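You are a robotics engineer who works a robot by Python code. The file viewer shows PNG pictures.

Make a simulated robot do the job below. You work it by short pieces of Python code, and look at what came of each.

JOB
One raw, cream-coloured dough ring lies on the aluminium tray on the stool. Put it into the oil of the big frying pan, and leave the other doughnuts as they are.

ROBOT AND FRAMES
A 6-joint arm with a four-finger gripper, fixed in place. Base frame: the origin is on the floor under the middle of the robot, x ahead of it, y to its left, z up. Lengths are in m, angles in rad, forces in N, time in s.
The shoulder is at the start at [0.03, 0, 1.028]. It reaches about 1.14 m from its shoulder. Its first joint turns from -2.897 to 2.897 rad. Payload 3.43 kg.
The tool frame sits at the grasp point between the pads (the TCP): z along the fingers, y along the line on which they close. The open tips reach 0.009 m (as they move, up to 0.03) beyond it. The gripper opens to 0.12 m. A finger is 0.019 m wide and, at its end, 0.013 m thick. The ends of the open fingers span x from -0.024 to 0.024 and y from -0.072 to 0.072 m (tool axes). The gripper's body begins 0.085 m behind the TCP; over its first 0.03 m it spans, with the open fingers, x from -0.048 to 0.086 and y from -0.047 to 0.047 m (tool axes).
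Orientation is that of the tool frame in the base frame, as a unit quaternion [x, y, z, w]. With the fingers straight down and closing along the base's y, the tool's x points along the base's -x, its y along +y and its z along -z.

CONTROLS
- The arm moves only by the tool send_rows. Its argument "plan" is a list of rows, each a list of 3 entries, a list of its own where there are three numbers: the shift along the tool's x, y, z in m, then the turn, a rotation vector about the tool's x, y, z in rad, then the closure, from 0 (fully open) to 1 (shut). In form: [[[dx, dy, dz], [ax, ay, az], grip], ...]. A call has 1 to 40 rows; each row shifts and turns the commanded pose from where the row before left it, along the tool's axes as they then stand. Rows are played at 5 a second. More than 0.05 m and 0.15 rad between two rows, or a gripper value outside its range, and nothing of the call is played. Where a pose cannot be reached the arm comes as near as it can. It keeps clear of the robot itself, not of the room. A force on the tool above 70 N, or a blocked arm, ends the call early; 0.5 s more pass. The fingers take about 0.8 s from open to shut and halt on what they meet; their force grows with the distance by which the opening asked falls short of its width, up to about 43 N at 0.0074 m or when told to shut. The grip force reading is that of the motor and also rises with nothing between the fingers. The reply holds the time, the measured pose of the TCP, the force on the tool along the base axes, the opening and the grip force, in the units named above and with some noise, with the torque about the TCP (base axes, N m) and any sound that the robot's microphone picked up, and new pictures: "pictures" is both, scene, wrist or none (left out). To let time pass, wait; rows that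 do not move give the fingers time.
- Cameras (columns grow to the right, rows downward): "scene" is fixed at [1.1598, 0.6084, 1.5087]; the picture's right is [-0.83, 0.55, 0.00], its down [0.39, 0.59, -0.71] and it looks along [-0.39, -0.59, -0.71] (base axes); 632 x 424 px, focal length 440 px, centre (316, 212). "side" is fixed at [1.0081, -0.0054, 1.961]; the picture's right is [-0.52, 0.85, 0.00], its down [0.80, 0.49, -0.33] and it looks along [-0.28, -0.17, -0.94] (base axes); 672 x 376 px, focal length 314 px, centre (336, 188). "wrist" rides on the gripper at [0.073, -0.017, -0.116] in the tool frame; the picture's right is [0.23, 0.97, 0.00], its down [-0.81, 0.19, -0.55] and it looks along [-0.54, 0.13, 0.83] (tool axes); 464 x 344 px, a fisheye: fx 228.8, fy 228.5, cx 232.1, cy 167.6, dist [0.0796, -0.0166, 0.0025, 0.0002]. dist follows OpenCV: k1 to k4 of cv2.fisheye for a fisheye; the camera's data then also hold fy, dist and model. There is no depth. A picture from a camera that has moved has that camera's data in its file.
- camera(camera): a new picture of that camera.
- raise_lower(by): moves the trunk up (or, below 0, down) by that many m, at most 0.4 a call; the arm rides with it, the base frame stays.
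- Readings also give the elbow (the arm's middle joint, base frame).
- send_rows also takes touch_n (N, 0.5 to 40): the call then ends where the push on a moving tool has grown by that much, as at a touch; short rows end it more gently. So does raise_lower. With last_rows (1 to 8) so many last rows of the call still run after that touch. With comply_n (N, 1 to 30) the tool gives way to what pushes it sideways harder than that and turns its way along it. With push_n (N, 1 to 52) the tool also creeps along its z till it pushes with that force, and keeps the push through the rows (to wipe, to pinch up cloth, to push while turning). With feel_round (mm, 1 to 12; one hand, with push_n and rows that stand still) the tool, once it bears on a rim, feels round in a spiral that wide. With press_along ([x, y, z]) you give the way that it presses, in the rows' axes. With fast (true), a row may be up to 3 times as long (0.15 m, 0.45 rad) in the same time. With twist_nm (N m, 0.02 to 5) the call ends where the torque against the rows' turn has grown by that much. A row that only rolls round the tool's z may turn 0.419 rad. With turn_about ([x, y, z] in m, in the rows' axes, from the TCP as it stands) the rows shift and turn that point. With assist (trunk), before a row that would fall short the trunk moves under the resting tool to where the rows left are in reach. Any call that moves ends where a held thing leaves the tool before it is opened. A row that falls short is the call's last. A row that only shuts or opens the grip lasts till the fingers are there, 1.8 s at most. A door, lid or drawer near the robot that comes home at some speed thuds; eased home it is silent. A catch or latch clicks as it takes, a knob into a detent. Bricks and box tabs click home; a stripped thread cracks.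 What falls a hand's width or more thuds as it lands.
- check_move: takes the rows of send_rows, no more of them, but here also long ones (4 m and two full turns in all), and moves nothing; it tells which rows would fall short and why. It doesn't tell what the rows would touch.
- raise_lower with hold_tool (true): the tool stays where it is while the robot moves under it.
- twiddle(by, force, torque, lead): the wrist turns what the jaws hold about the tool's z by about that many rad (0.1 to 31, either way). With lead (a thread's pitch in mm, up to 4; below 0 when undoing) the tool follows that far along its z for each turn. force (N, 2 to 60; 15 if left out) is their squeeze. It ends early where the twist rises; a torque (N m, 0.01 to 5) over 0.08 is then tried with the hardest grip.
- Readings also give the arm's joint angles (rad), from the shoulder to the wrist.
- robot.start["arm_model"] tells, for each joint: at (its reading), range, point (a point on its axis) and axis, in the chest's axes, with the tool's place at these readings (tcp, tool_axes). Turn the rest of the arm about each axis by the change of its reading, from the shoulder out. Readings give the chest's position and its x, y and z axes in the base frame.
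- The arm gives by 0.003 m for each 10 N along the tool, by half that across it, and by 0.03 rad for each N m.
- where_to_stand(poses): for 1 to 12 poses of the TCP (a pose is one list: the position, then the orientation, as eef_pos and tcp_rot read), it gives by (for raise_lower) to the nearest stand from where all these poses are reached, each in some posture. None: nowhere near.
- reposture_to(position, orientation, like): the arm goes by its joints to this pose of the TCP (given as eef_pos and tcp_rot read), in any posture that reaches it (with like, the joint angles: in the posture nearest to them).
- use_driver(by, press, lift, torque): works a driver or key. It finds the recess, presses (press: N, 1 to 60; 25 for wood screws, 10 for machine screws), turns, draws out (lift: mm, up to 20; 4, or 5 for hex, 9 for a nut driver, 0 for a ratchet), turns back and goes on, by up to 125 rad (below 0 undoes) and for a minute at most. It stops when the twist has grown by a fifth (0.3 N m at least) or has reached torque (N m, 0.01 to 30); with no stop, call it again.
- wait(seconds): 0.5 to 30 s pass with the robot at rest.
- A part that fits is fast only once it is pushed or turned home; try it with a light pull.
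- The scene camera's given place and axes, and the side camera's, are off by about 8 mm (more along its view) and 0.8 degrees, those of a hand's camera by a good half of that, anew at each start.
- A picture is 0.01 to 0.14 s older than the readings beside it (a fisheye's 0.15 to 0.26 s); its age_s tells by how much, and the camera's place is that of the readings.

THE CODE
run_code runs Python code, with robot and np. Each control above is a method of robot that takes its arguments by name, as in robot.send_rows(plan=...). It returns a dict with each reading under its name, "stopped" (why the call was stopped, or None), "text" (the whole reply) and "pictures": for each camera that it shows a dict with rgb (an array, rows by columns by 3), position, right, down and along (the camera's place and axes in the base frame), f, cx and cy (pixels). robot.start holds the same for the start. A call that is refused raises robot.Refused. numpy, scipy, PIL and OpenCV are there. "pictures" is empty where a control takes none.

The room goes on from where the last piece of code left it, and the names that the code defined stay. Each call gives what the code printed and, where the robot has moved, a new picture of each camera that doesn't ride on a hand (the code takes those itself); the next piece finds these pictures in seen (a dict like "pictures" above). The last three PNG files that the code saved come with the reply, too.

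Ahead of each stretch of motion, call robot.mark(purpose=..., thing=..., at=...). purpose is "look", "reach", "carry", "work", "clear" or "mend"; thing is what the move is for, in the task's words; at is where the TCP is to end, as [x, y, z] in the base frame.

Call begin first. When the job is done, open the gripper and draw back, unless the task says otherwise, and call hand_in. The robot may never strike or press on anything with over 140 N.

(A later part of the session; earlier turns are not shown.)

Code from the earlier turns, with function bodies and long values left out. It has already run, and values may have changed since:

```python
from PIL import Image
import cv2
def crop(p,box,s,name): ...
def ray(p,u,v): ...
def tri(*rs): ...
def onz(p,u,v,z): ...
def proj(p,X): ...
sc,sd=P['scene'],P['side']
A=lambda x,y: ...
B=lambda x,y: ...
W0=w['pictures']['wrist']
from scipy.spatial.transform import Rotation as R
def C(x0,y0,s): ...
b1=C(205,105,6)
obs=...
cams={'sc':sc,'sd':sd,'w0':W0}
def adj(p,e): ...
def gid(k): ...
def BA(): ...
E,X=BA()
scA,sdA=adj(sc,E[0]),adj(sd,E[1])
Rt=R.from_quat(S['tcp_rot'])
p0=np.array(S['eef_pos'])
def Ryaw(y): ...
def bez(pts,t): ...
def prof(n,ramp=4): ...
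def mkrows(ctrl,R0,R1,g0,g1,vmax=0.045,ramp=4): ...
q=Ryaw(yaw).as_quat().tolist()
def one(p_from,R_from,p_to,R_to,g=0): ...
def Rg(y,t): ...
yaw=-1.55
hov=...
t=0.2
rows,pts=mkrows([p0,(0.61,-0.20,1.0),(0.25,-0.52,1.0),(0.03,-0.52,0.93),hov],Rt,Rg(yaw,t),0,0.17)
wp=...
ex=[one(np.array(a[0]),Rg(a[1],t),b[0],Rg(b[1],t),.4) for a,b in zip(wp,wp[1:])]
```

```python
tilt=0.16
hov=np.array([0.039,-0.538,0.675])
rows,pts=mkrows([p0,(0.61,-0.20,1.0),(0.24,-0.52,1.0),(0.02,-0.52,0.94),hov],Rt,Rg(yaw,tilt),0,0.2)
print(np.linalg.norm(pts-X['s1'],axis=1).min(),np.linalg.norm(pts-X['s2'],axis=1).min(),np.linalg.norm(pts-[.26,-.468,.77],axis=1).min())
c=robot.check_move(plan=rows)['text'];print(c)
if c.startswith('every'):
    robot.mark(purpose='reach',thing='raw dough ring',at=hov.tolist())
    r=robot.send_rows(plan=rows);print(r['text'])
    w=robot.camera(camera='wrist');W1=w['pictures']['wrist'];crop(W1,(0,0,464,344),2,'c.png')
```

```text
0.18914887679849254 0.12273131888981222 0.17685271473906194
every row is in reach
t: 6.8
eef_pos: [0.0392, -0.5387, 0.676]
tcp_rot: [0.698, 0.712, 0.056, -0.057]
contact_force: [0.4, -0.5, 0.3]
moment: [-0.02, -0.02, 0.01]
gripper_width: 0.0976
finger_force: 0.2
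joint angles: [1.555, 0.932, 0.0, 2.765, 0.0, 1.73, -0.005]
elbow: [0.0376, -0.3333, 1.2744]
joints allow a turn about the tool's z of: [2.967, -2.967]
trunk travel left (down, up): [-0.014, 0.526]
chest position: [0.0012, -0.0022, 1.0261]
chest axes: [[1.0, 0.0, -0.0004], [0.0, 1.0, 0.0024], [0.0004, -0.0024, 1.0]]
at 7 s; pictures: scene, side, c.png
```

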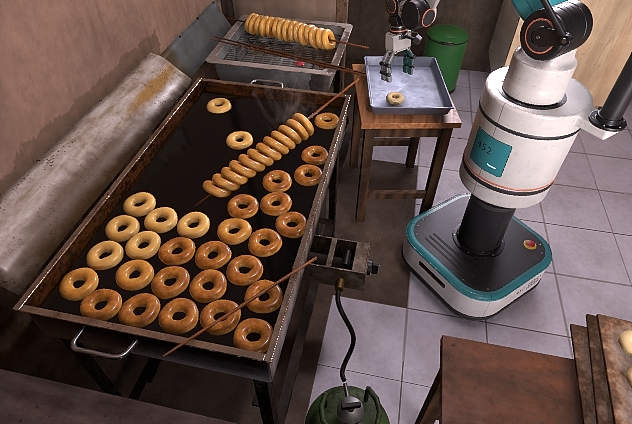

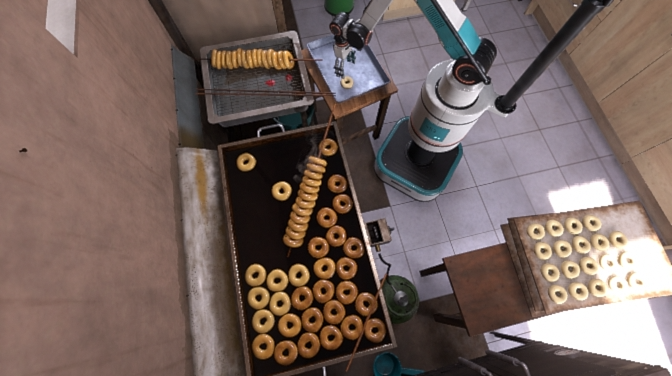

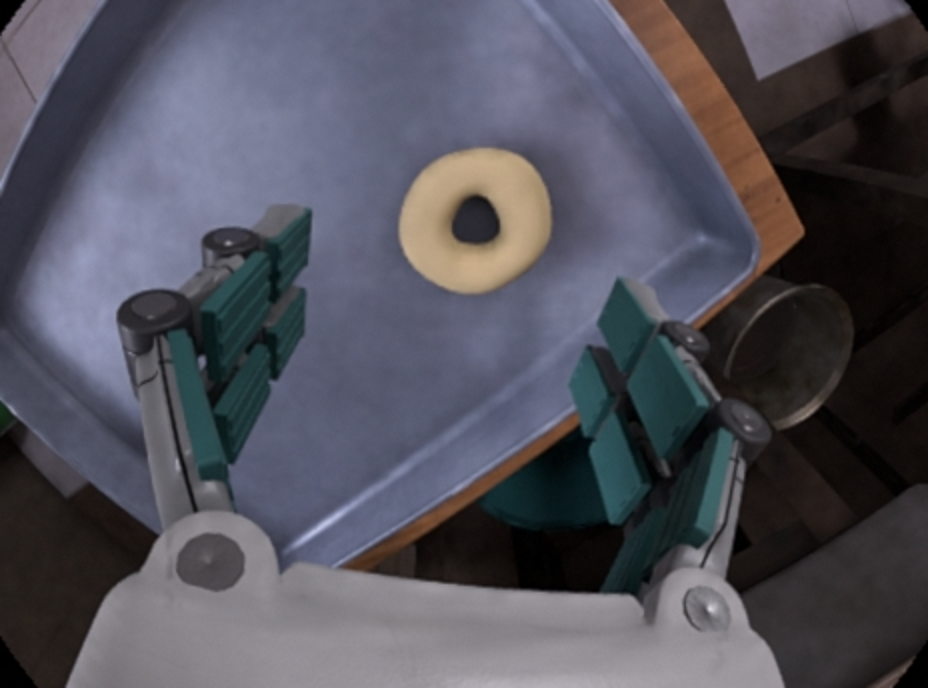

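```python
cams['w1']=W1
img=W1['rgb'].astype(int)
m=((img[...,0]-img[...,2])>22).astype(np.uint8);m[:60]=0;m[160:]=0;m[:,:185]=0;m[:,290:]=0
cs,_=cv2.findContours(m,cv2.RETR_EXTERNAL,cv2.CHAIN_APPROX_NONE);ct=max(cs,key=len)[:,0].astype(float)
M=cv2.moments(ct.astype(np.float32));uc=(M['m10']/M['m00'],M['m01']/M['m00']);print(uc)
c2=C(0,0,2)
obs['ring']['w1']=uc
obs['stNL']['w1']=c2(805,233)
E,X=BA()
for n in('ring','stNL','tNL','s1','s2','pFR','pFL','D1','D2'):print(n,X[n])
scA,sdA,W1A=adj(sc,E[0]),adj(sd,E[1]),adj(W1,E[2])
O=np.array([onz(W1A,u,v,X['ring'][2]) for u,v in ct]);print(O.min(0),O.max(0),np.ptp(O,axis=0))
p1=np.array(r['eef_pos']);R1=R.from_quat(r['tcp_rot'])
# finger tips: intersect with pad planes
def padpt(Wc,uv,p,Rr,y):
    o,d=ray(Wc,*uv);o=Rr.inv().apply(o-p);d=Rr.inv().apply(d);return o+d*(y-o[1])/d[1]
for uv,s in(((311,209),-1),((305,290),-1),((619,278),1),((588,347),1)):
    print('tip',padpt(W1A,c2(*uv),p1,R1,s*r['gripper_width']/2))
for uv,s in(((265,214),-1),((264,302),-1),((660,301),1),((622,369),1)):
    print('tip0',padpt(adj(W0,E[2]),c2(*uv),p0,Rt,s*.06))
crop(seen['scene'],(350,10,470,130),8,'a.png');crop(seen['side'],(290,5,410,125),8,'b.png')
```

```text
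(237.5752617540507, 109.47621322504875)
cost 18.806652568792003 225 zD 0.7135217113527712
[[-0.0032  0.0016  0.0109 -0.0084 -0.0027 -0.0069]
 [ 0.0013 -0.0034 -0.0089 -0.0002  0.0014  0.0019]
 [ 0.0022  0.0007  0.0009  0.0009  0.0015  0.001 ]]
ring [ 0.0457 -0.5231  0.5774]
stNL [ 0.2525 -0.4725  0.5596]
tNL [ 0.1888 -0.4972  0.5991]
s1 [ 0.3102 -0.4366  0.7765]
s2 [ 0.1211 -0.6238  0.7615]
pFR [ 0.3711 -0.3959  0.7562]
pFL [ 0.7356 -0.7672  0.7538]
D1 [ 0.7292 -0.637   0.7137]
D2 [ 0.7577 -0.428   0.7133]
[ 0.0095 -0.5611  0.5774] [ 0.0834 -0.4871  0.5774] [0.0739 0.074  0.    ]
tip [ 0.0247 -0.0488  0.0041]
tip [-0.0013 -0.0488  0.0041]
tip [0.0192 0.0488 0.0172]
tip [-0.0096  0.0488  0.0174]
tip0 [ 0.025  -0.06   -0.0024]
tip0 [-0.0034 -0.06   -0.0019]
tip0 [0.0217 0.06   0.0046]
tip0 [-0.0077  0.06    0.0065]
at 7 s; pictures: a.png, b.png
```

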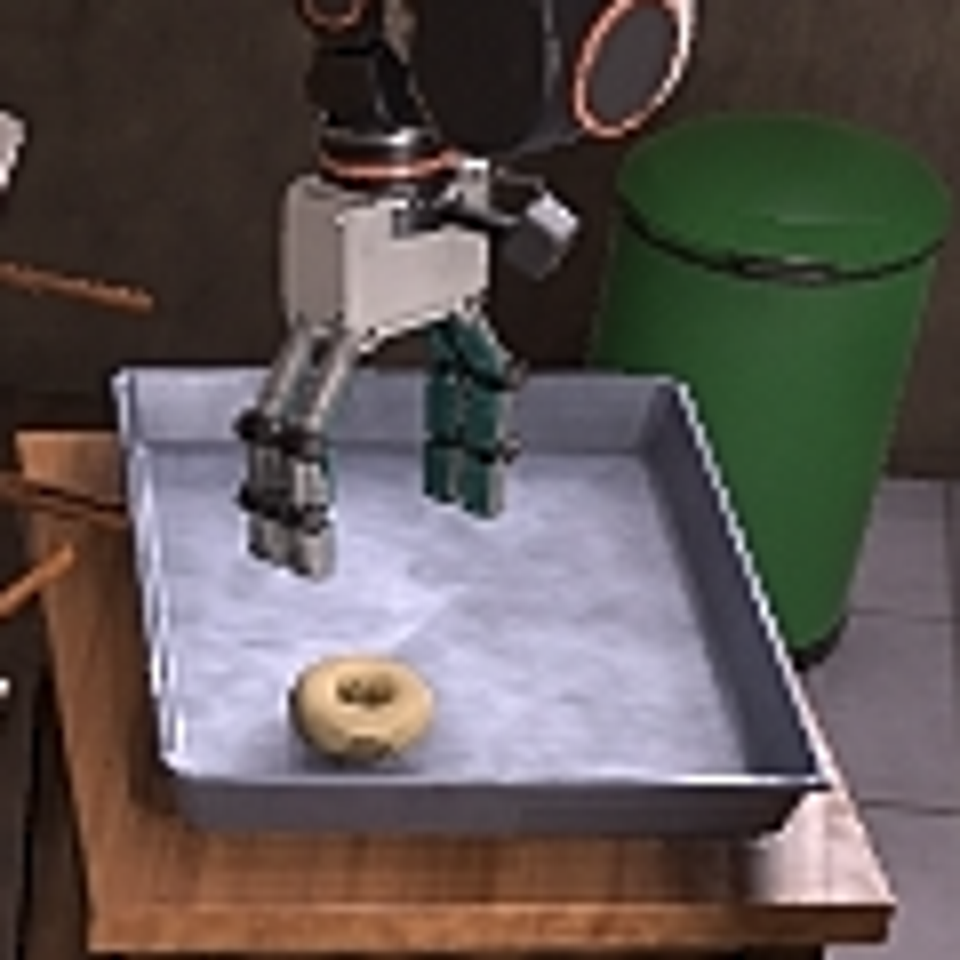

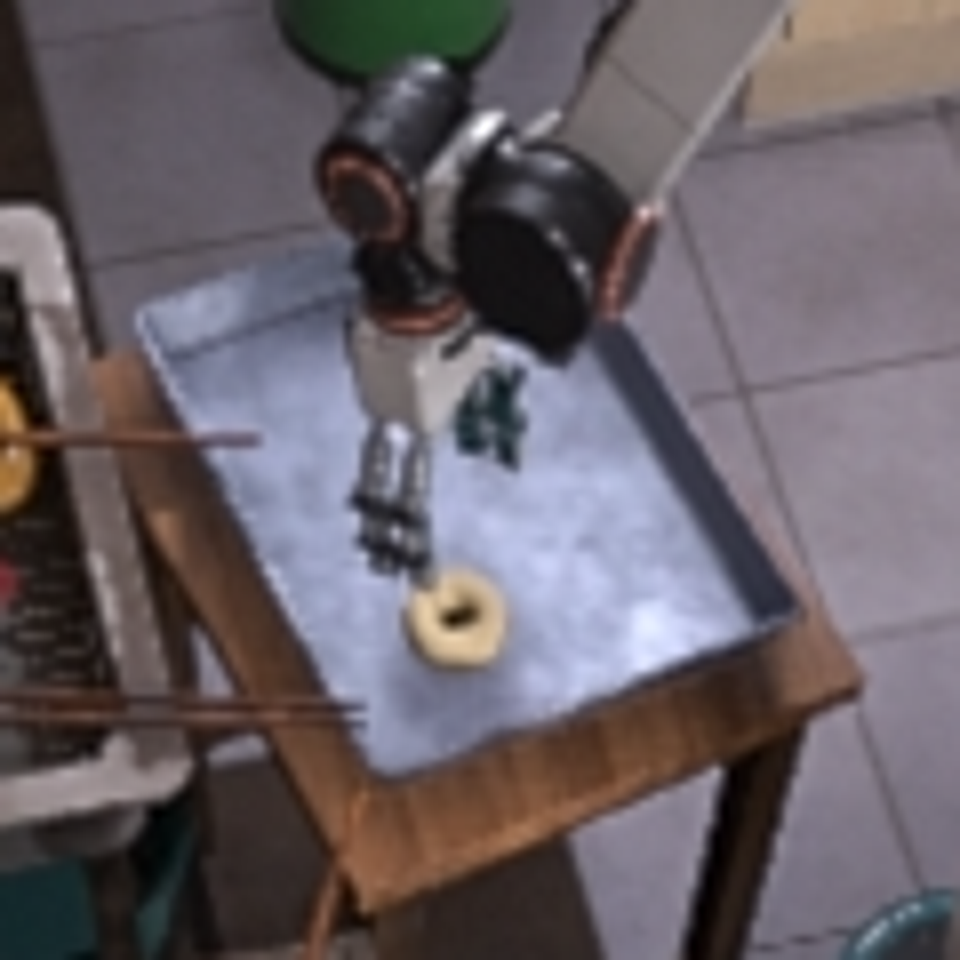

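```python
print(O[O[:,0].argmin()],O[O[:,0].argmax()])
tg=np.array([0.048,-0.525,0.598])
rows,pts=mkrows([hov,(0.047,-0.530,0.64),tg],Rg(yaw,tilt),Rg(yaw,tilt),0.2,0.2,vmax=0.02,ramp=3)
c=robot.check_move(plan=rows+[one(tg,Rg(yaw,tilt),tg-[0,0,.008],Rg(yaw,tilt),.2)])['text'];print(len(rows),c)
if c.startswith('every'):
    robot.mark(purpose='reach',thing='raw dough ring',at=tg.tolist())
    r=robot.send_rows(plan=rows);print(r['text'])
    w=robot.camera(camera='wrist');W2=w['pictures']['wrist'];crop(W2,(0,0,464,344),2,'c.png')
    crop(robot.camera(camera='scene')['pictures']['scene'],(350,10,470,130),8,'a.png')
```

```text
[ 0.0095 -0.5301  0.5774] [ 0.0834 -0.5221  0.5774]
7 every row is in reach
t: 8.6
eef_pos: [0.0486, -0.5257, 0.5996]
tcp_rot: [0.698, 0.712, 0.056, -0.057]
contact_force: [-0.5, 0.1, 0.2]
moment: [0.0, 0.02, 0.0]
gripper_width: 0.0976
finger_force: 0.0
joint angles: [1.539, 1.107, 0.0, 2.902, 0.002, 1.73, 0.01]
elbow: [0.04, -0.3714, 1.2163]
joints allow a turn about the tool's z of: [2.967, -2.967]
trunk travel left (down, up): [-0.014, 0.526]
chest position: [0.0013, -0.0025, 1.0261]
chest axes: [[1.0, 0.0, -0.0005], [0.0, 1.0, 0.0026], [0.0005, -0.0026, 1.0]]
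at 9 s; pictures: scene, side, c.png, a.png
```

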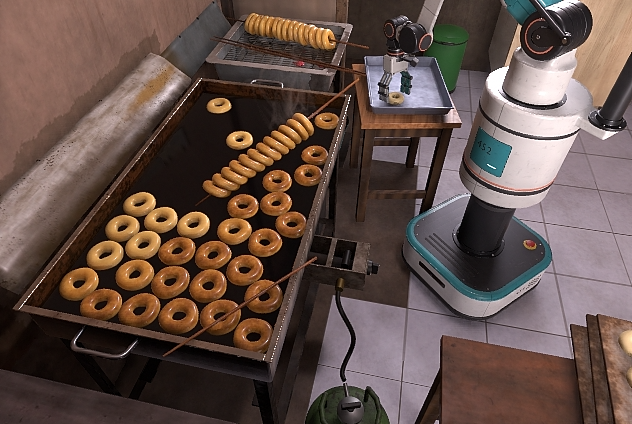

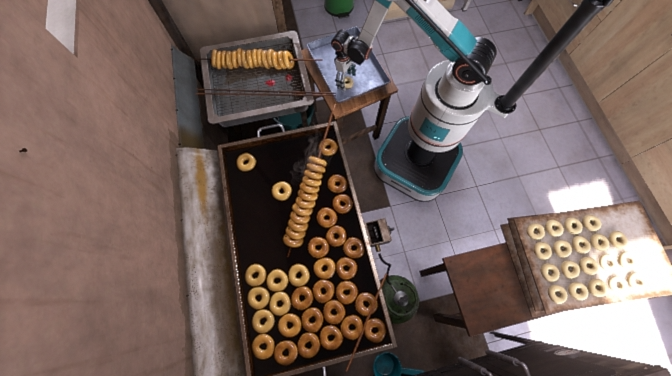

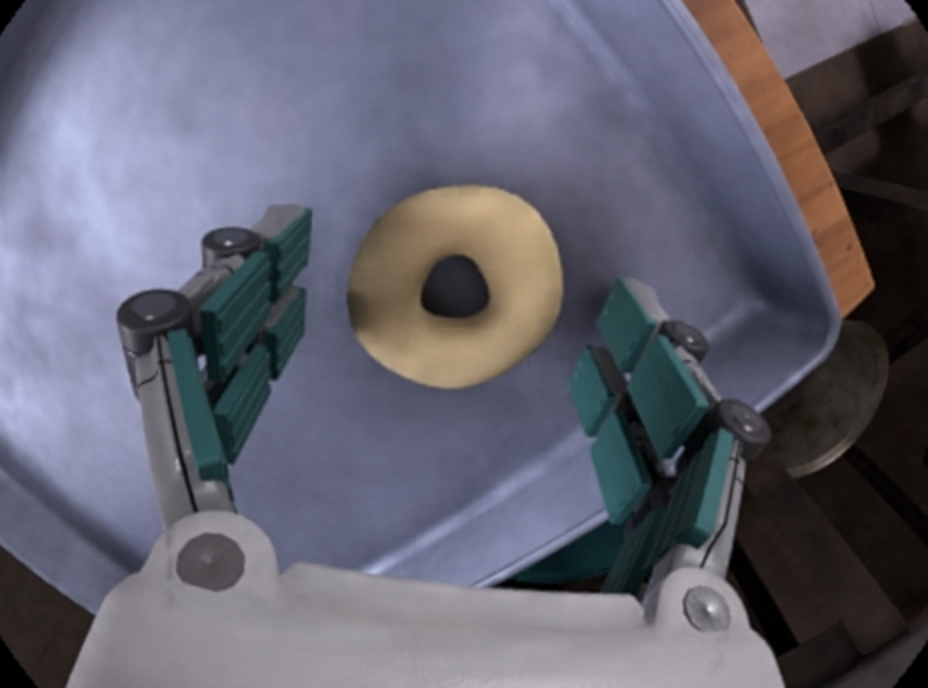

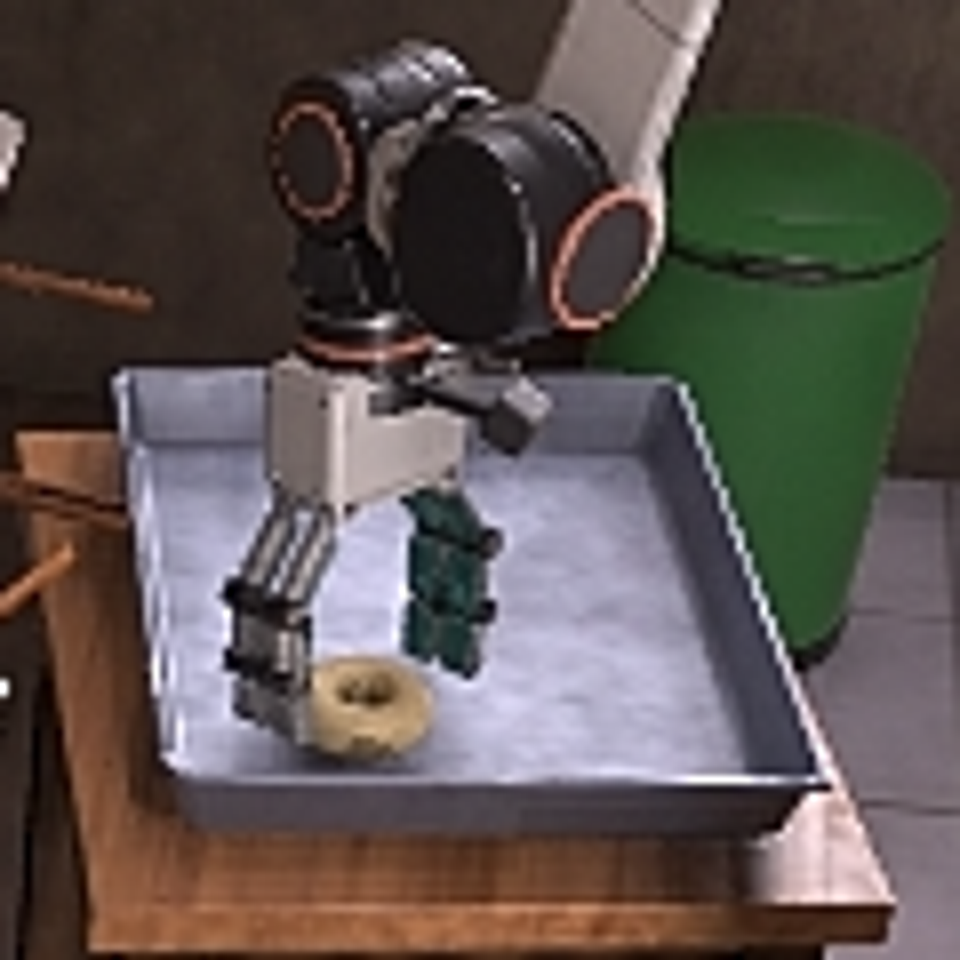

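```python
def outline(Wc,box,thr=15):
    im=cv2.resize(Wc['rgb'],None,fx=4,fy=4,interpolation=cv2.INTER_CUBIC).astype(int)
    m=np.zeros(im.shape[:2],np.uint8);x0,y0,x1,y1=[4*b for b in box]
    m[y0:y1,x0:x1]=((im[...,0]-im[...,2])>thr)[y0:y1,x0:x1]
    cs,_=cv2.findContours(m,cv2.RETR_LIST,cv2.CHAIN_APPROX_NONE);cs=sorted(cs,key=len)[::-1]
    return [(c[::4,0]+.5)/4-.5 for c in cs[:2]]
W2A=adj(W2,E[2])
o1=outline(W1,(185,60,290,160));o2=outline(W2,(165,80,290,205))
def cen(Q):
    M=cv2.moments((Q[:,:2]*1000).astype(np.float32));return np.array([M['m10']/M['m00'],M['m01']/M['m00'],2*np.sqrt(M['m00']/np.pi)])
for z in (.565,.57,.575,.58,.585):
    print(z,*[cen(np.array([onz(Wc,u,v,z) for u,v in o[k]])) for k in (0,1) for Wc,o in((W1A,o1),(W2A,o2))])
print('stool corner',tri(ray(W1A,*c2(805,233)),ray(W2A,*c2(875,287))))
p2=np.array(r['eef_pos']);R2=R.from_quat(r['tcp_rot'])
im=np.array(Image.fromarray(seen['scene']['rgb']).crop((365,55,425,115)).resize((960,960),Image.BICUBIC))
iw=np.array(Image.fromarray(W2['rgb']).crop((100,70,380,270)).resize((1120,800),Image.BICUBIC))
for e,col in((.01,(255,0,0)),(.02,(0,255,0))):
  for x in(-.024,-.005,.005,.024):
    for y in(-.0488,.0488,.061,-.061):
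        Q=p2+R2.apply([x,y,e])
        if y in(-.0488,.061):
            u,v=proj(scA,Q);cv2.circle(im,(int((u+.5-365)*16),int((v+.5-55)*16)),4,col,-1)
        u,v=proj(W2A,Q);cv2.circle(iw,(int((u+.5-100)*4),int((v+.5-70)*4)),3,col,-1)
Image.fromarray(im).save('a.png');Image.fromarray(iw).save('b.png')
```

```text
0.565 [  47.5894 -526.2662   78.3794] [  45.755  -528.3016   80.1665] [  47.1903 -525.9436   24.549 ] [  44.8796 -526.8355   24.7794]
0.57 [  47.0484 -525.4562   76.7222] [  45.2344 -526.6345   77.6749] [  46.6578 -525.1406   24.0299] [  44.3862 -525.214    24.0092]
0.575 [  46.5074 -524.6463   75.0649] [  44.7138 -524.9673   75.1834] [  46.1253 -524.3375   23.5109] [  43.8928 -523.5924   23.2391]
0.58 [  45.9665 -523.8364   73.4077] [  44.1932 -523.3002   72.6918] [  45.5928 -523.5344   22.9918] [  43.3994 -521.9708   22.4689]
0.585 [  45.4255 -523.0265   71.7505] [  43.6725 -521.633    70.2003] [  45.0603 -522.7313   22.4728] [  42.906  -520.3492   21.6988]
stool corner (array([ 0.2605, -0.4723,  0.551 ]), [0.0002, 0.0002])
at 9 s; pictures: a.png, b.png
```

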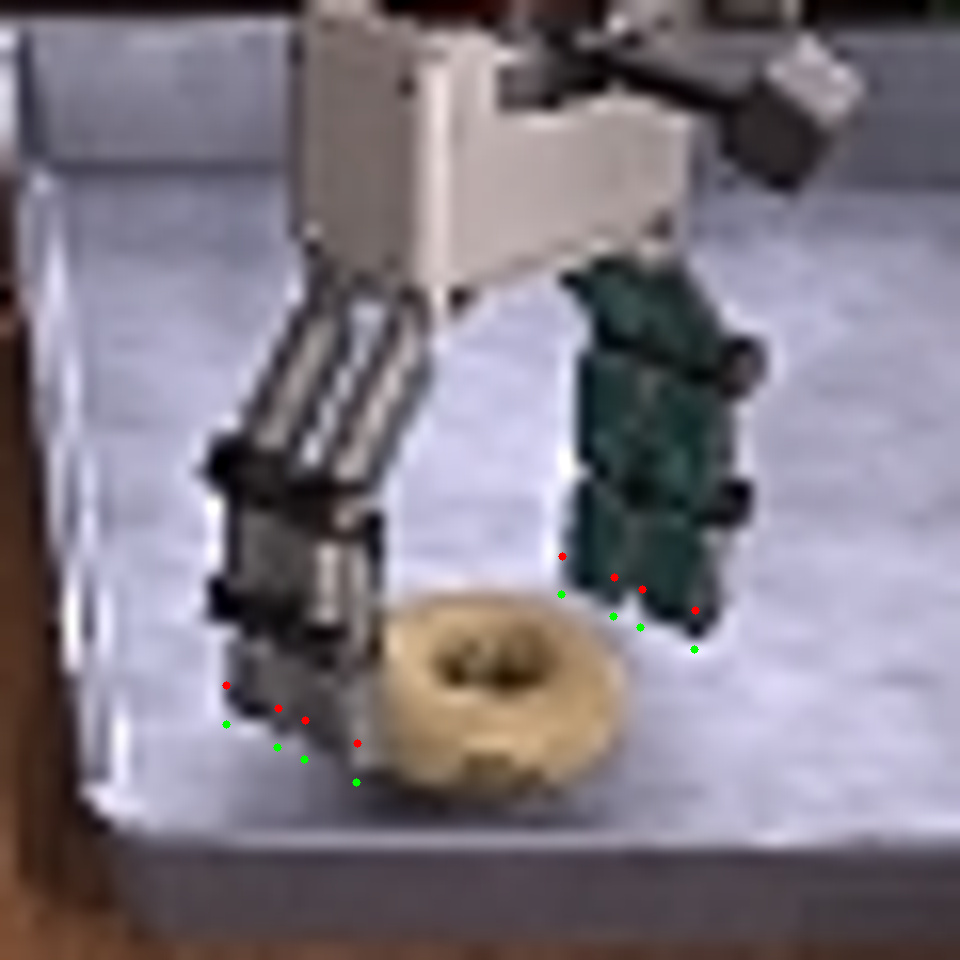

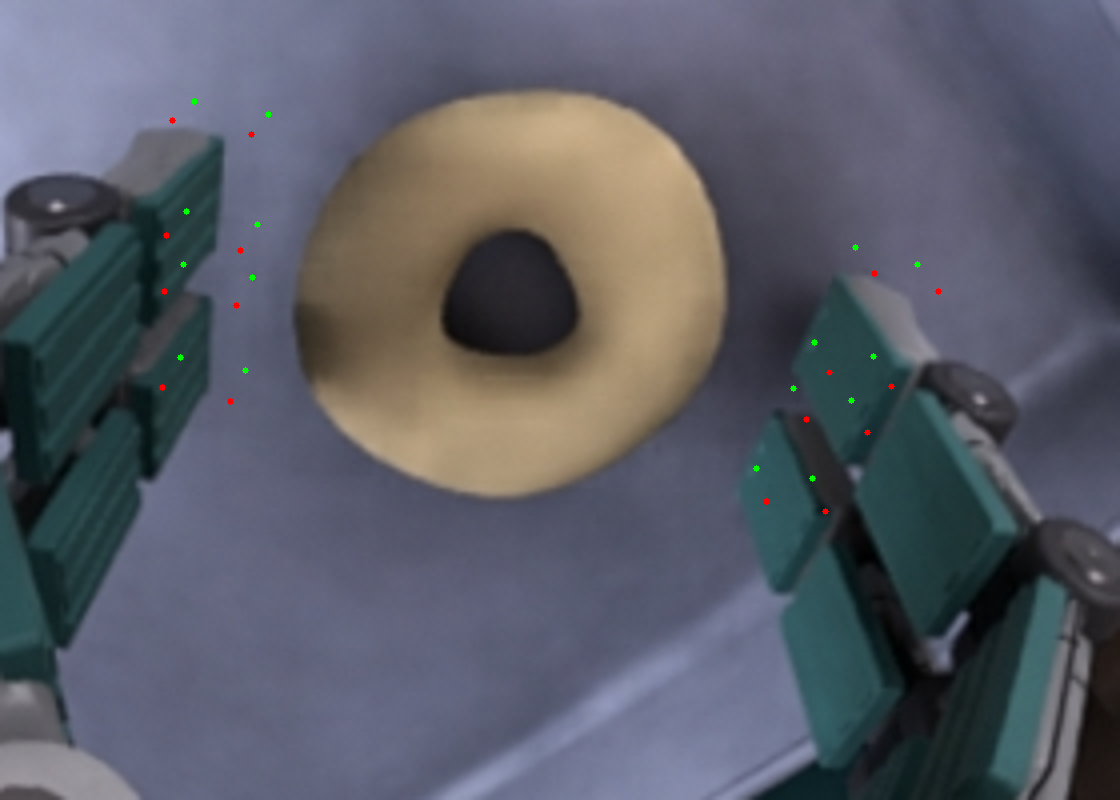

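```python
tg2=np.array([0.047,-0.527,0.589]);tilt2=0.172
rows,pts=mkrows([tg,tg2],Rg(yaw,tilt),Rg(yaw,tilt2),0.2,0.28,vmax=0.005,ramp=2)
Z=[0,0,0]
rows+=[[Z,Z,0.35],[Z,Z,0.415],[Z,Z,0.415],[Z,Z,0.415]]
c=robot.check_move(plan=rows)['text'];print(len(rows),c)
if c.startswith('every'):
    robot.mark(purpose='reach',thing='raw dough ring',at=tg2.tolist())
    r=robot.send_rows(plan=rows);print(r['text'])
    w=robot.camera(camera='wrist');W3=w['pictures']['wrist'];crop(W3,(0,0,464,344),2,'c.png')
    crop(robot.camera(camera='scene')['pictures']['scene'],(365,55,425,115),16,'a.png')
```

```text
6 every row is in reach
t: 10.5
eef_pos: [0.0448, -0.5272, 0.5957]
tcp_rot: [0.697, 0.712, 0.059, -0.06]
contact_force: [-0.7, 0.1, 13.3]
mean force: [-0.59, -0.27, 12.34]
moment: [-0.24, 0.15, -0.01]
gripper_width: 0.0686
finger_force: 2.4
joint angles: [1.541, 1.121, 0.0, 2.899, 0.002, 1.737, 0.009]
elbow: [0.0384, -0.3735, 1.2066]
joints allow a turn about the tool's z of: [2.967, -2.967]
trunk travel left (down, up): [-0.014, 0.526]
chest position: [-0.0004, -0.0022, 1.0276]
chest axes: [[1.0, 0.0, -0.0003], [0.0, 1.0, 0.0017], [0.0003, -0.0017, 1.0]]
at 11 s; pictures: scene, side, c.png, a.png
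```

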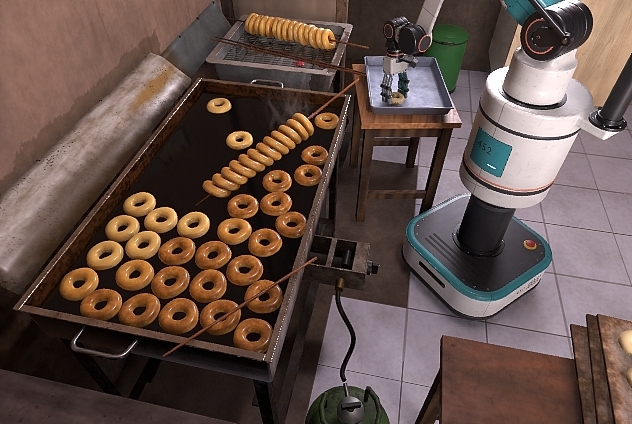

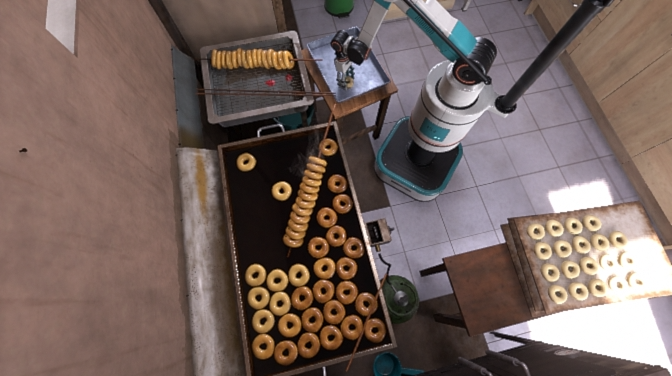

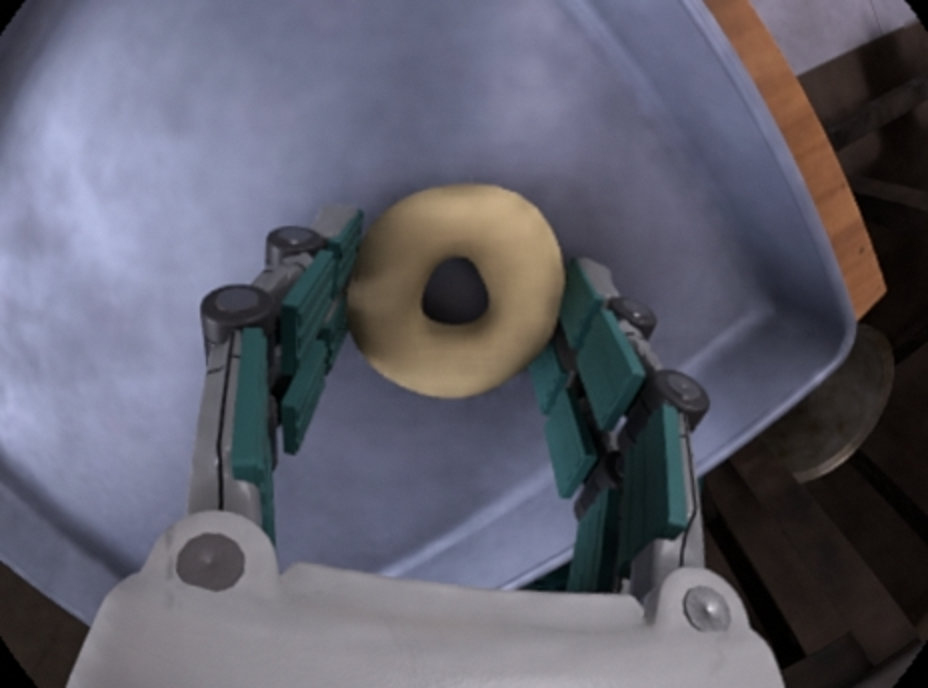

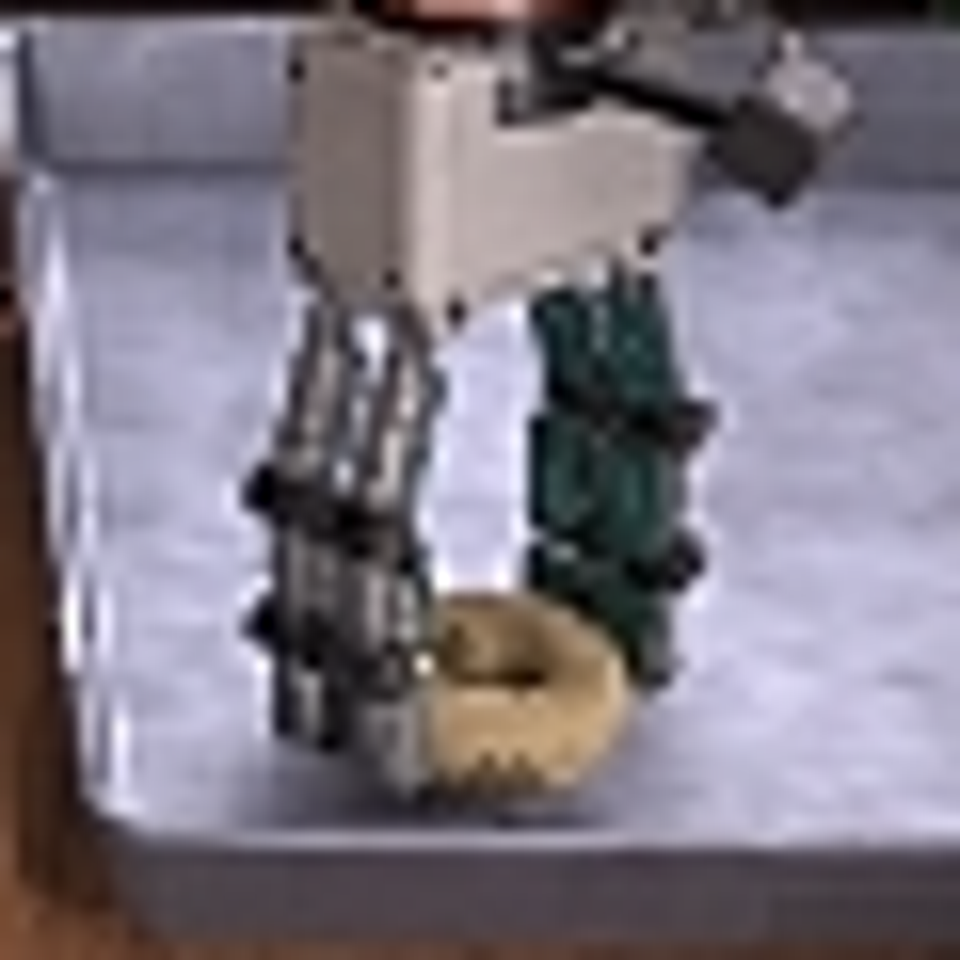

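```python
Rc=Rg(yaw,tilt2)
tg3=tg2+[-0.001,0,0.006];G=0.45
robot.mark(purpose='reach',thing='raw dough ring',at=tg3.tolist())
r=robot.send_rows(plan=[one(tg2,Rc,tg3,Rc,0.415),[Z,Z,G],[Z,Z,G]]);print(r['text'])
w=robot.camera(camera='wrist');W4=w['pictures']['wrist'];crop(W4,(0,0,464,344),2,'c.png')
```

```text
t: 16.0
eef_pos: [0.0454, -0.5279, 0.5955]
tcp_rot: [0.697, 0.711, 0.062, -0.062]
contact_force: [0.3, 0.4, 0.7]
mean force: [-0.09, 0.57, -0.21]
moment: [0.0, 0.01, -0.01]
gripper_width: 0.0655
finger_force: 0.3
joint angles: [1.545, 1.117, 0.0, 2.892, 0.005, 1.744, 0.005]
elbow: [0.0399, -0.3726, 1.2087]
joints allow a turn about the tool's z of: [2.967, -2.967]
trunk travel left (down, up): [-0.014, 0.526]
chest position: [0.0006, -0.0033, 1.0276]
chest axes: [[1.0, 0.0, -0.0005], [0.0, 1.0, 0.0026], [0.0005, -0.0026, 1.0]]
at 16 s; pictures: scene, side, c.png
```

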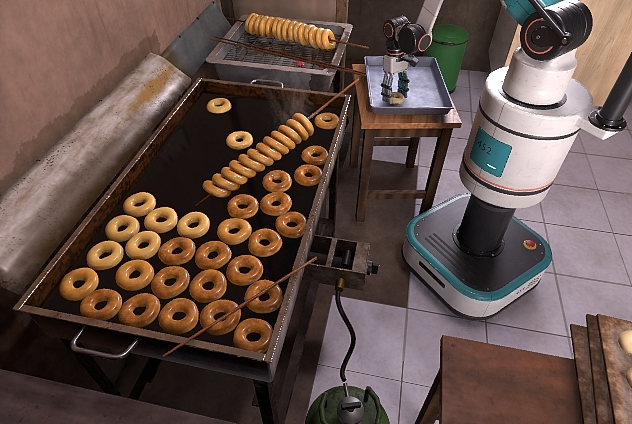

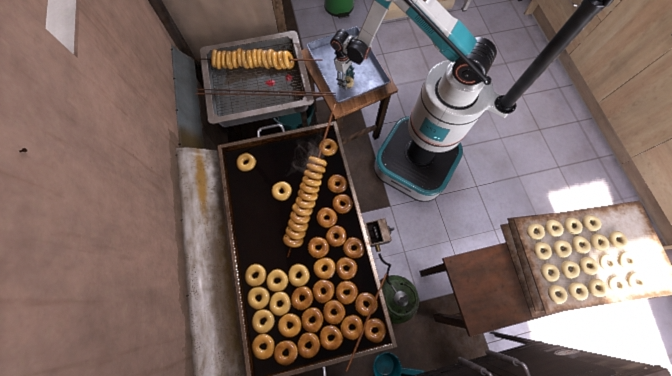

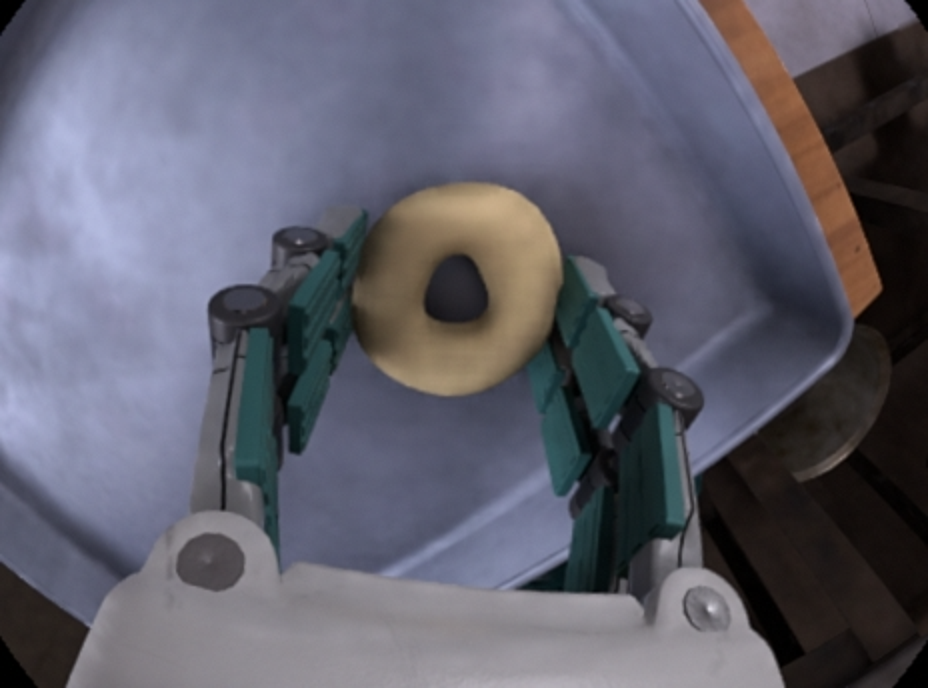

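```python
G=0.49
r=robot.send_rows(plan=[[Z,Z,G]]);print(r['text'])
w=robot.camera(camera='wrist');W5=w['pictures']['wrist']
Image.fromarray(np.hstack([np.array(Image.fromarray(x['rgb']).crop((150,75,310,215)).resize((480,420),Image.BICUBIC)) for x in (W2,W4,W5)])).save('c.png')
```

```text
t: 17.1
eef_pos: [0.0447, -0.5278, 0.5961]
tcp_rot: [0.697, 0.711, 0.062, -0.063]
contact_force: [-0.5, -0.3, -0.5]
mean force: [-0.38, -0.08, 0.55]
moment: [-0.02, -0.03, -0.01]
gripper_width: 0.0618
finger_force: 0.8
joint angles: [1.543, 1.117, 0.0, 2.894, 0.003, 1.745, 0.009]
elbow: [0.0399, -0.3726, 1.2087]
joints allow a turn about the tool's z of: [2.967, -2.967]
trunk travel left (down, up): [-0.014, 0.526]
chest position: [0.0006, -0.0033, 1.0276]
chest axes: [[1.0, 0.0, -0.0004], [0.0, 1.0, 0.0026], [0.0004, -0.0026, 1.0]]
at 17 s; pictures: scene, side, c.png
```

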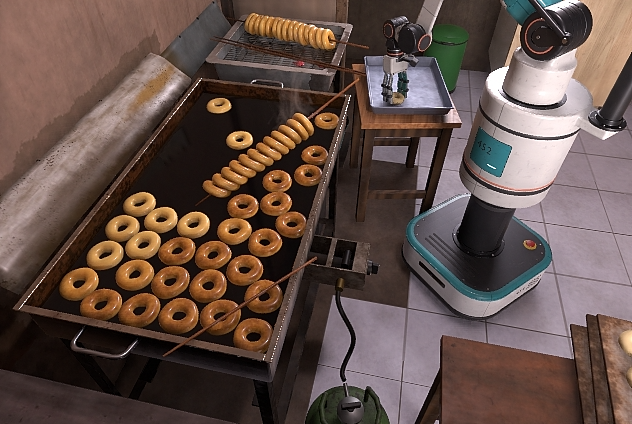

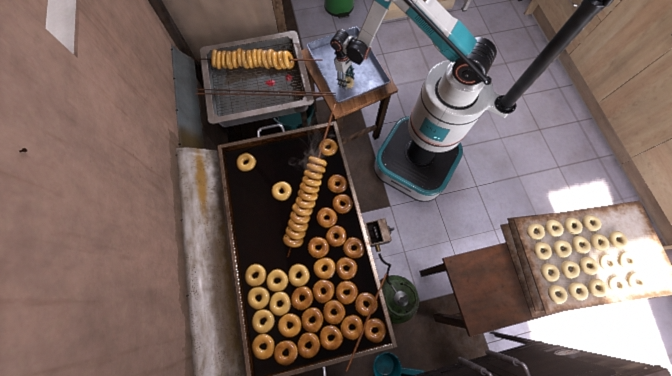

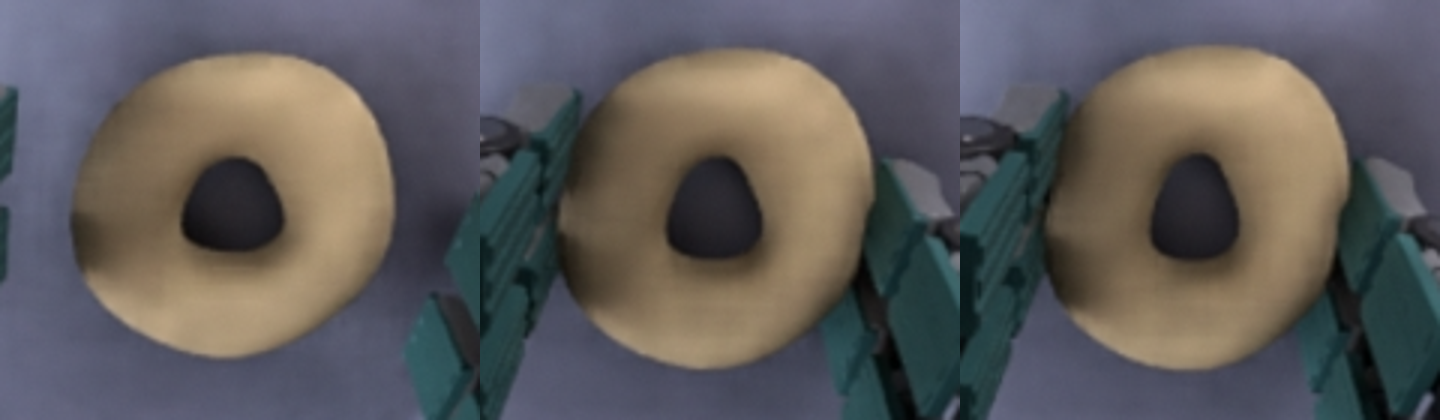

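```python
up1=tg3+[0,0.002,0.05]
rows,pts=mkrows([tg3,up1],Rc,Rc,G,G,vmax=0.014,ramp=3)
robot.mark(purpose='carry',thing='raw dough ring',at=up1.tolist())
r=robot.send_rows(plan=rows);print(r['text'])
w=robot.camera(camera='wrist');W6=w['pictures']['wrist'];crop(W6,(0,0,464,344),2,'b.png')
Image.fromarray(np.hstack([np.array(Image.fromarray(x['rgb']).crop((150,75,310,215)).resize((480,420),Image.BICUBIC)) for x in (W5,W6)])).save('c.png')
crop(robot.camera(camera='scene')['pictures']['scene'],(365,45,425,105),16,'a.png')
```

```text
t: 18.6
eef_pos: [0.045, -0.5249, 0.6445]
tcp_rot: [0.698, 0.711, 0.062, -0.062]
contact_force: [0.2, 0.5, -0.1]
moment: [-0.05, 0.01, -0.01]
gripper_width: 0.0618
finger_force: 0.2
joint angles: [1.545, 0.998, 0.0, 2.833, 0.003, 1.745, 0.007]
elbow: [0.0406, -0.3508, 1.2528]
joints allow a turn about the tool's z of: [2.967, -2.967]
trunk travel left (down, up): [-0.014, 0.526]
chest position: [0.0005, -0.0031, 1.0276]
chest axes: [[1.0, 0.0, -0.0004], [0.0, 1.0, 0.0024], [0.0004, -0.0024, 1.0]]
at 19 s; pictures: scene, side, b.png, c.png, a.png
```

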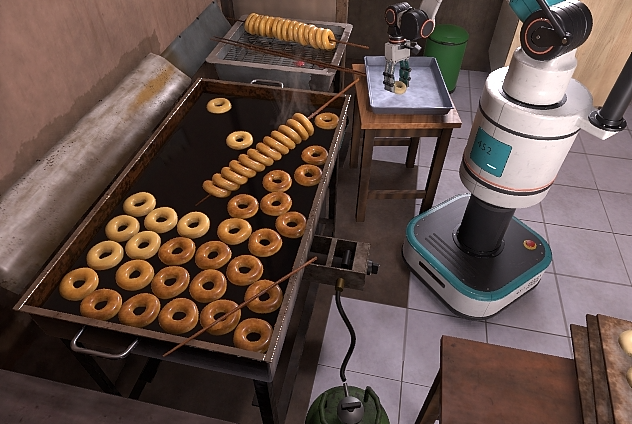

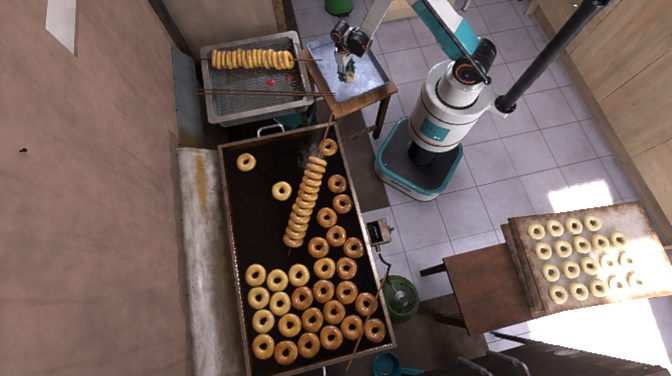

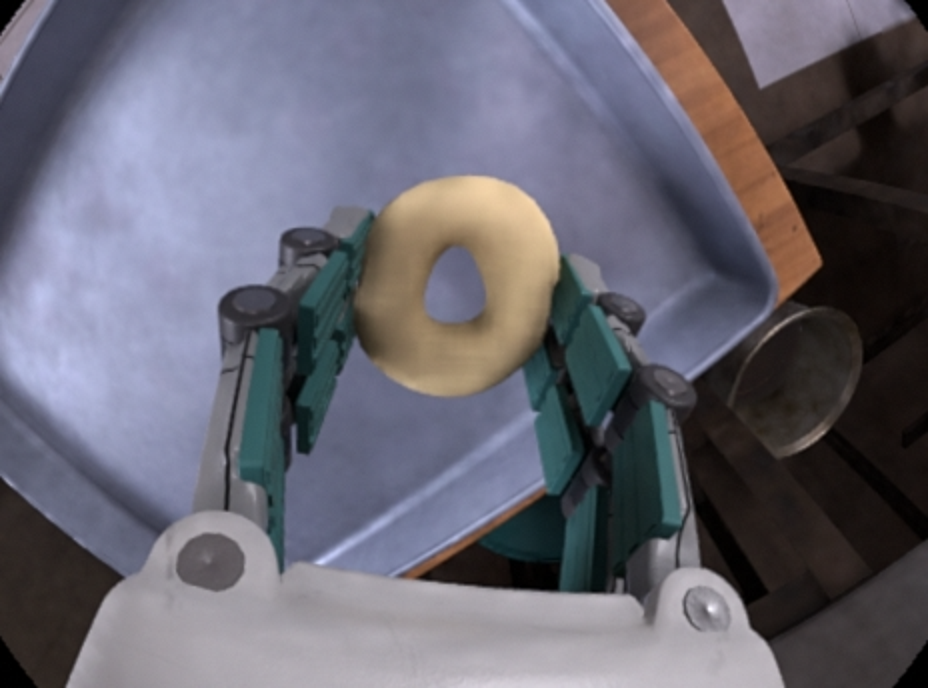

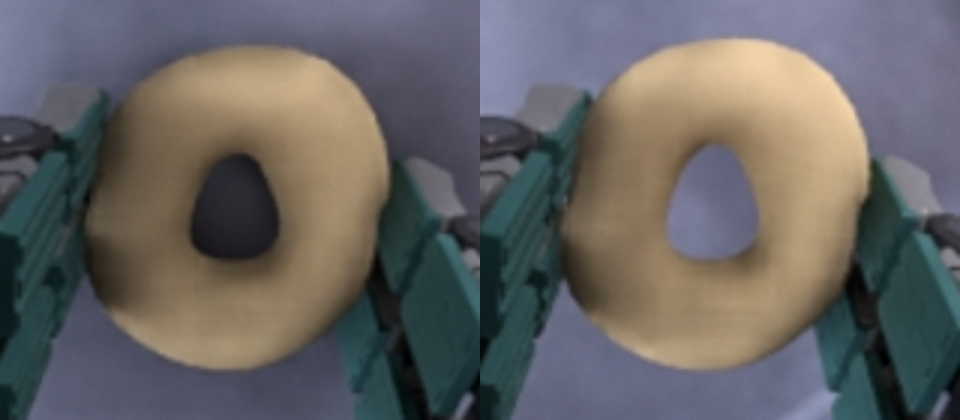

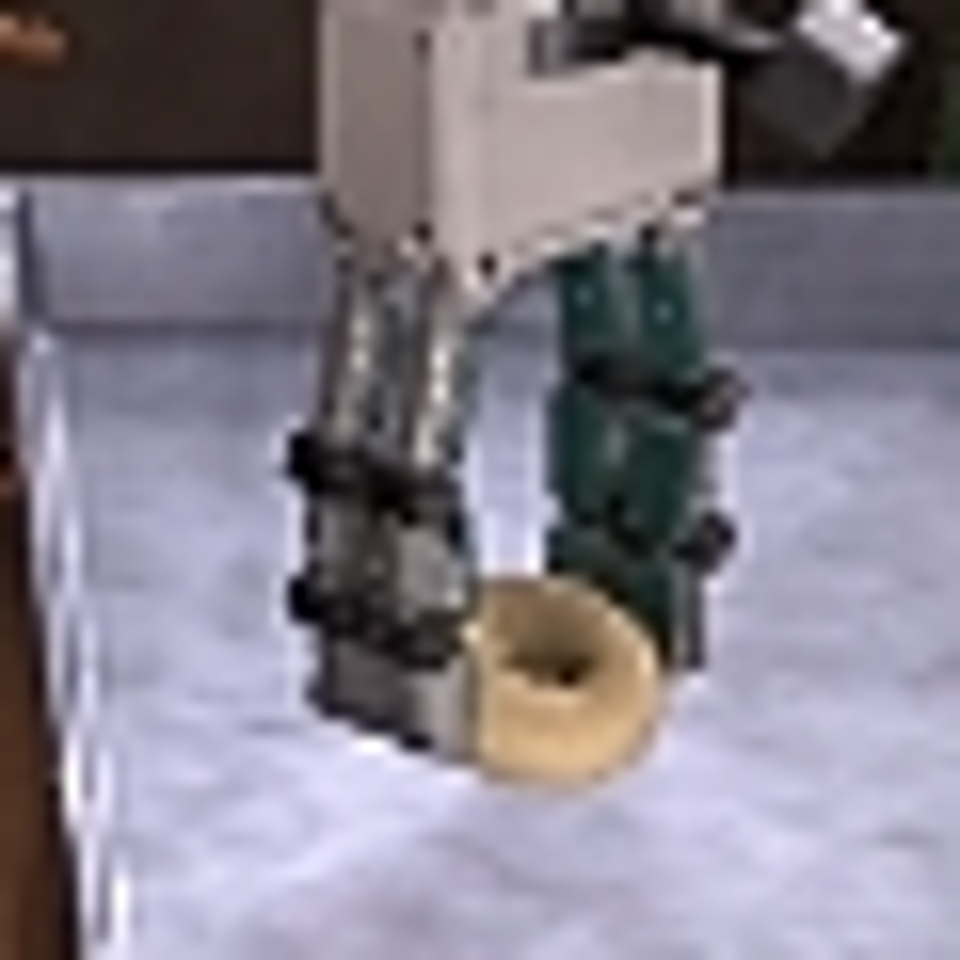

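```python
sdN=adj(seen['side'],E[1])
sk=[onz(sdN,*b1(*uv),0.745) for uv in((622,315),(607,360),(592,405),(583,445),(568,485),(555,530),(543,575))]
print(np.array(sk))
a,b=X['pFR'][:2],X['pFL'][:2];u=(b-a)/np.linalg.norm(b-a);n=np.array([-u[1],u[0]]);print(u,n)
best=[]
for x in np.arange(.55,.72,.005):
  for y in np.arange(-.58,-.42,.005):
    p=np.array([x,y]);d=[(p-a)@n-.025,np.linalg.norm(p-X['D1'][:2])-.043,np.linalg.norm(p-X['D2'][:2])-.043,min(np.linalg.norm(p-s[:2]) for s in sk)]
    best.append((min(d),x,y,*d))
print(np.array(sorted(best)[::-1][:6]))
G2=0.518;yaw2=-2.33;Rp=Rg(yaw2,0.05)
over=np.array([0.636,-0.497,0.80])
rows,pts=mkrows([up1,(0.03,-0.52,0.93),(0.10,-0.48,0.93),(0.40,-0.48,0.88),(0.62,-0.495,0.90),over],Rc,Rp,G2,G2,vmax=0.032,ramp=5)
print(len(rows));print(np.c_[pts,np.linalg.norm(pts-X['s2'],axis=1),np.linalg.norm(pts-[.26,-.468,.77],axis=1),(pts[:,:2]-a)@n])
print(robot.check_move(plan=rows+[one(over,Rp,over-[0,0,.07],Rp,G2)])['text'])
```

```text
[[ 0.5792 -0.4056  0.745 ]
 [ 0.6142 -0.3954  0.745 ]
 [ 0.6485 -0.3855  0.745 ]
 [ 0.6769 -0.3742  0.745 ]
 [ 0.7071 -0.3666  0.745 ]
 [ 0.7391 -0.356   0.745 ]
 [ 0.7703 -0.3449  0.745 ]]
[ 0.7006 -0.7136] [0.7136 0.7006]
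[[ 0.0944  0.635  -0.49    0.0974  0.1316  0.0944  0.0968]
 [ 0.094   0.64   -0.5     0.094   0.1205  0.0949  0.1077]
 [ 0.0939  0.635  -0.495   0.0939  0.1274  0.0968  0.1017]
 [ 0.0938  0.63   -0.49    0.0938  0.1343  0.0989  0.0959]
 [ 0.0935  0.645  -0.505   0.094   0.1136  0.0935  0.1138]
 [ 0.0924  0.64   -0.495   0.0975  0.1247  0.0924  0.1029]]
31
[[ 0.0458 -0.5249  0.6487  0.1678  0.2527 -0.3225]
 [ 0.0453 -0.5247  0.6585  0.1617  0.2485 -0.3227]
 [ 0.0447 -0.5243  0.6746  0.1526  0.2422 -0.3229]
 [ 0.0443 -0.5235  0.6967  0.142   0.2345 -0.3226]
 [ 0.0447 -0.5222  0.725   0.1323  0.2265 -0.3213]
 [ 0.0471 -0.5201  0.7557  0.1275  0.2196 -0.3182]
 [ 0.0524 -0.5175  0.7859  0.129   0.214  -0.3126]
 [ 0.0621 -0.514   0.8149  0.1356  0.2081 -0.3033]
 [ 0.0778 -0.51    0.8411  0.1455  0.2    -0.2892]
 [ 0.0999 -0.5057  0.8619  0.1565  0.1884 -0.2704]
 [ 0.1267 -0.5017  0.8766  0.1679  0.174  -0.2485]
 [ 0.1558 -0.4984  0.8861  0.1802  0.1589 -0.2254]
 [ 0.1859 -0.4957  0.8918  0.194   0.1452 -0.202 ]
 [ 0.2165 -0.4935  0.8951  0.2096  0.1349 -0.1787]
 [ 0.2472 -0.4918  0.8965  0.2271  0.1294 -0.1556]
 [ 0.278  -0.4906  0.8967  0.2464  0.13   -0.1327]
 [ 0.3088 -0.4897  0.896   0.2671  0.1368 -0.1101]
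 [ 0.3396 -0.4891  0.8944  0.2891  0.1492 -0.0877]
 [ 0.3704 -0.4888  0.8922  0.3122  0.166  -0.0656]
 [ 0.4011 -0.4887  0.8895  0.3362  0.186  -0.0436]
 [ 0.4317 -0.4889  0.8861  0.3609  0.2083 -0.0219]
 [ 0.4623 -0.4894  0.882   0.386   0.2322 -0.0004]
 [ 0.4927 -0.4901  0.8772  0.4116  0.2571  0.0208]
 [ 0.5229 -0.491   0.8713  0.4373  0.2827  0.0417]
 [ 0.5528 -0.4921  0.8639  0.4629  0.3084  0.0623]
 [ 0.582  -0.4935  0.854   0.4878  0.3337  0.0821]
 [ 0.6071 -0.4949  0.841   0.5091  0.3553  0.0991]
 [ 0.6238 -0.496   0.8265  0.5228  0.3692  0.1102]
 [ 0.6322 -0.4966  0.813   0.5293  0.3758  0.1158]
 [ 0.6353 -0.4969  0.8036  0.5313  0.3779  0.1178]
 [ 0.636  -0.497   0.8     0.5317  0.3783  0.1182]]
every row is in reach
at 19 s; pictures: scene, side
```

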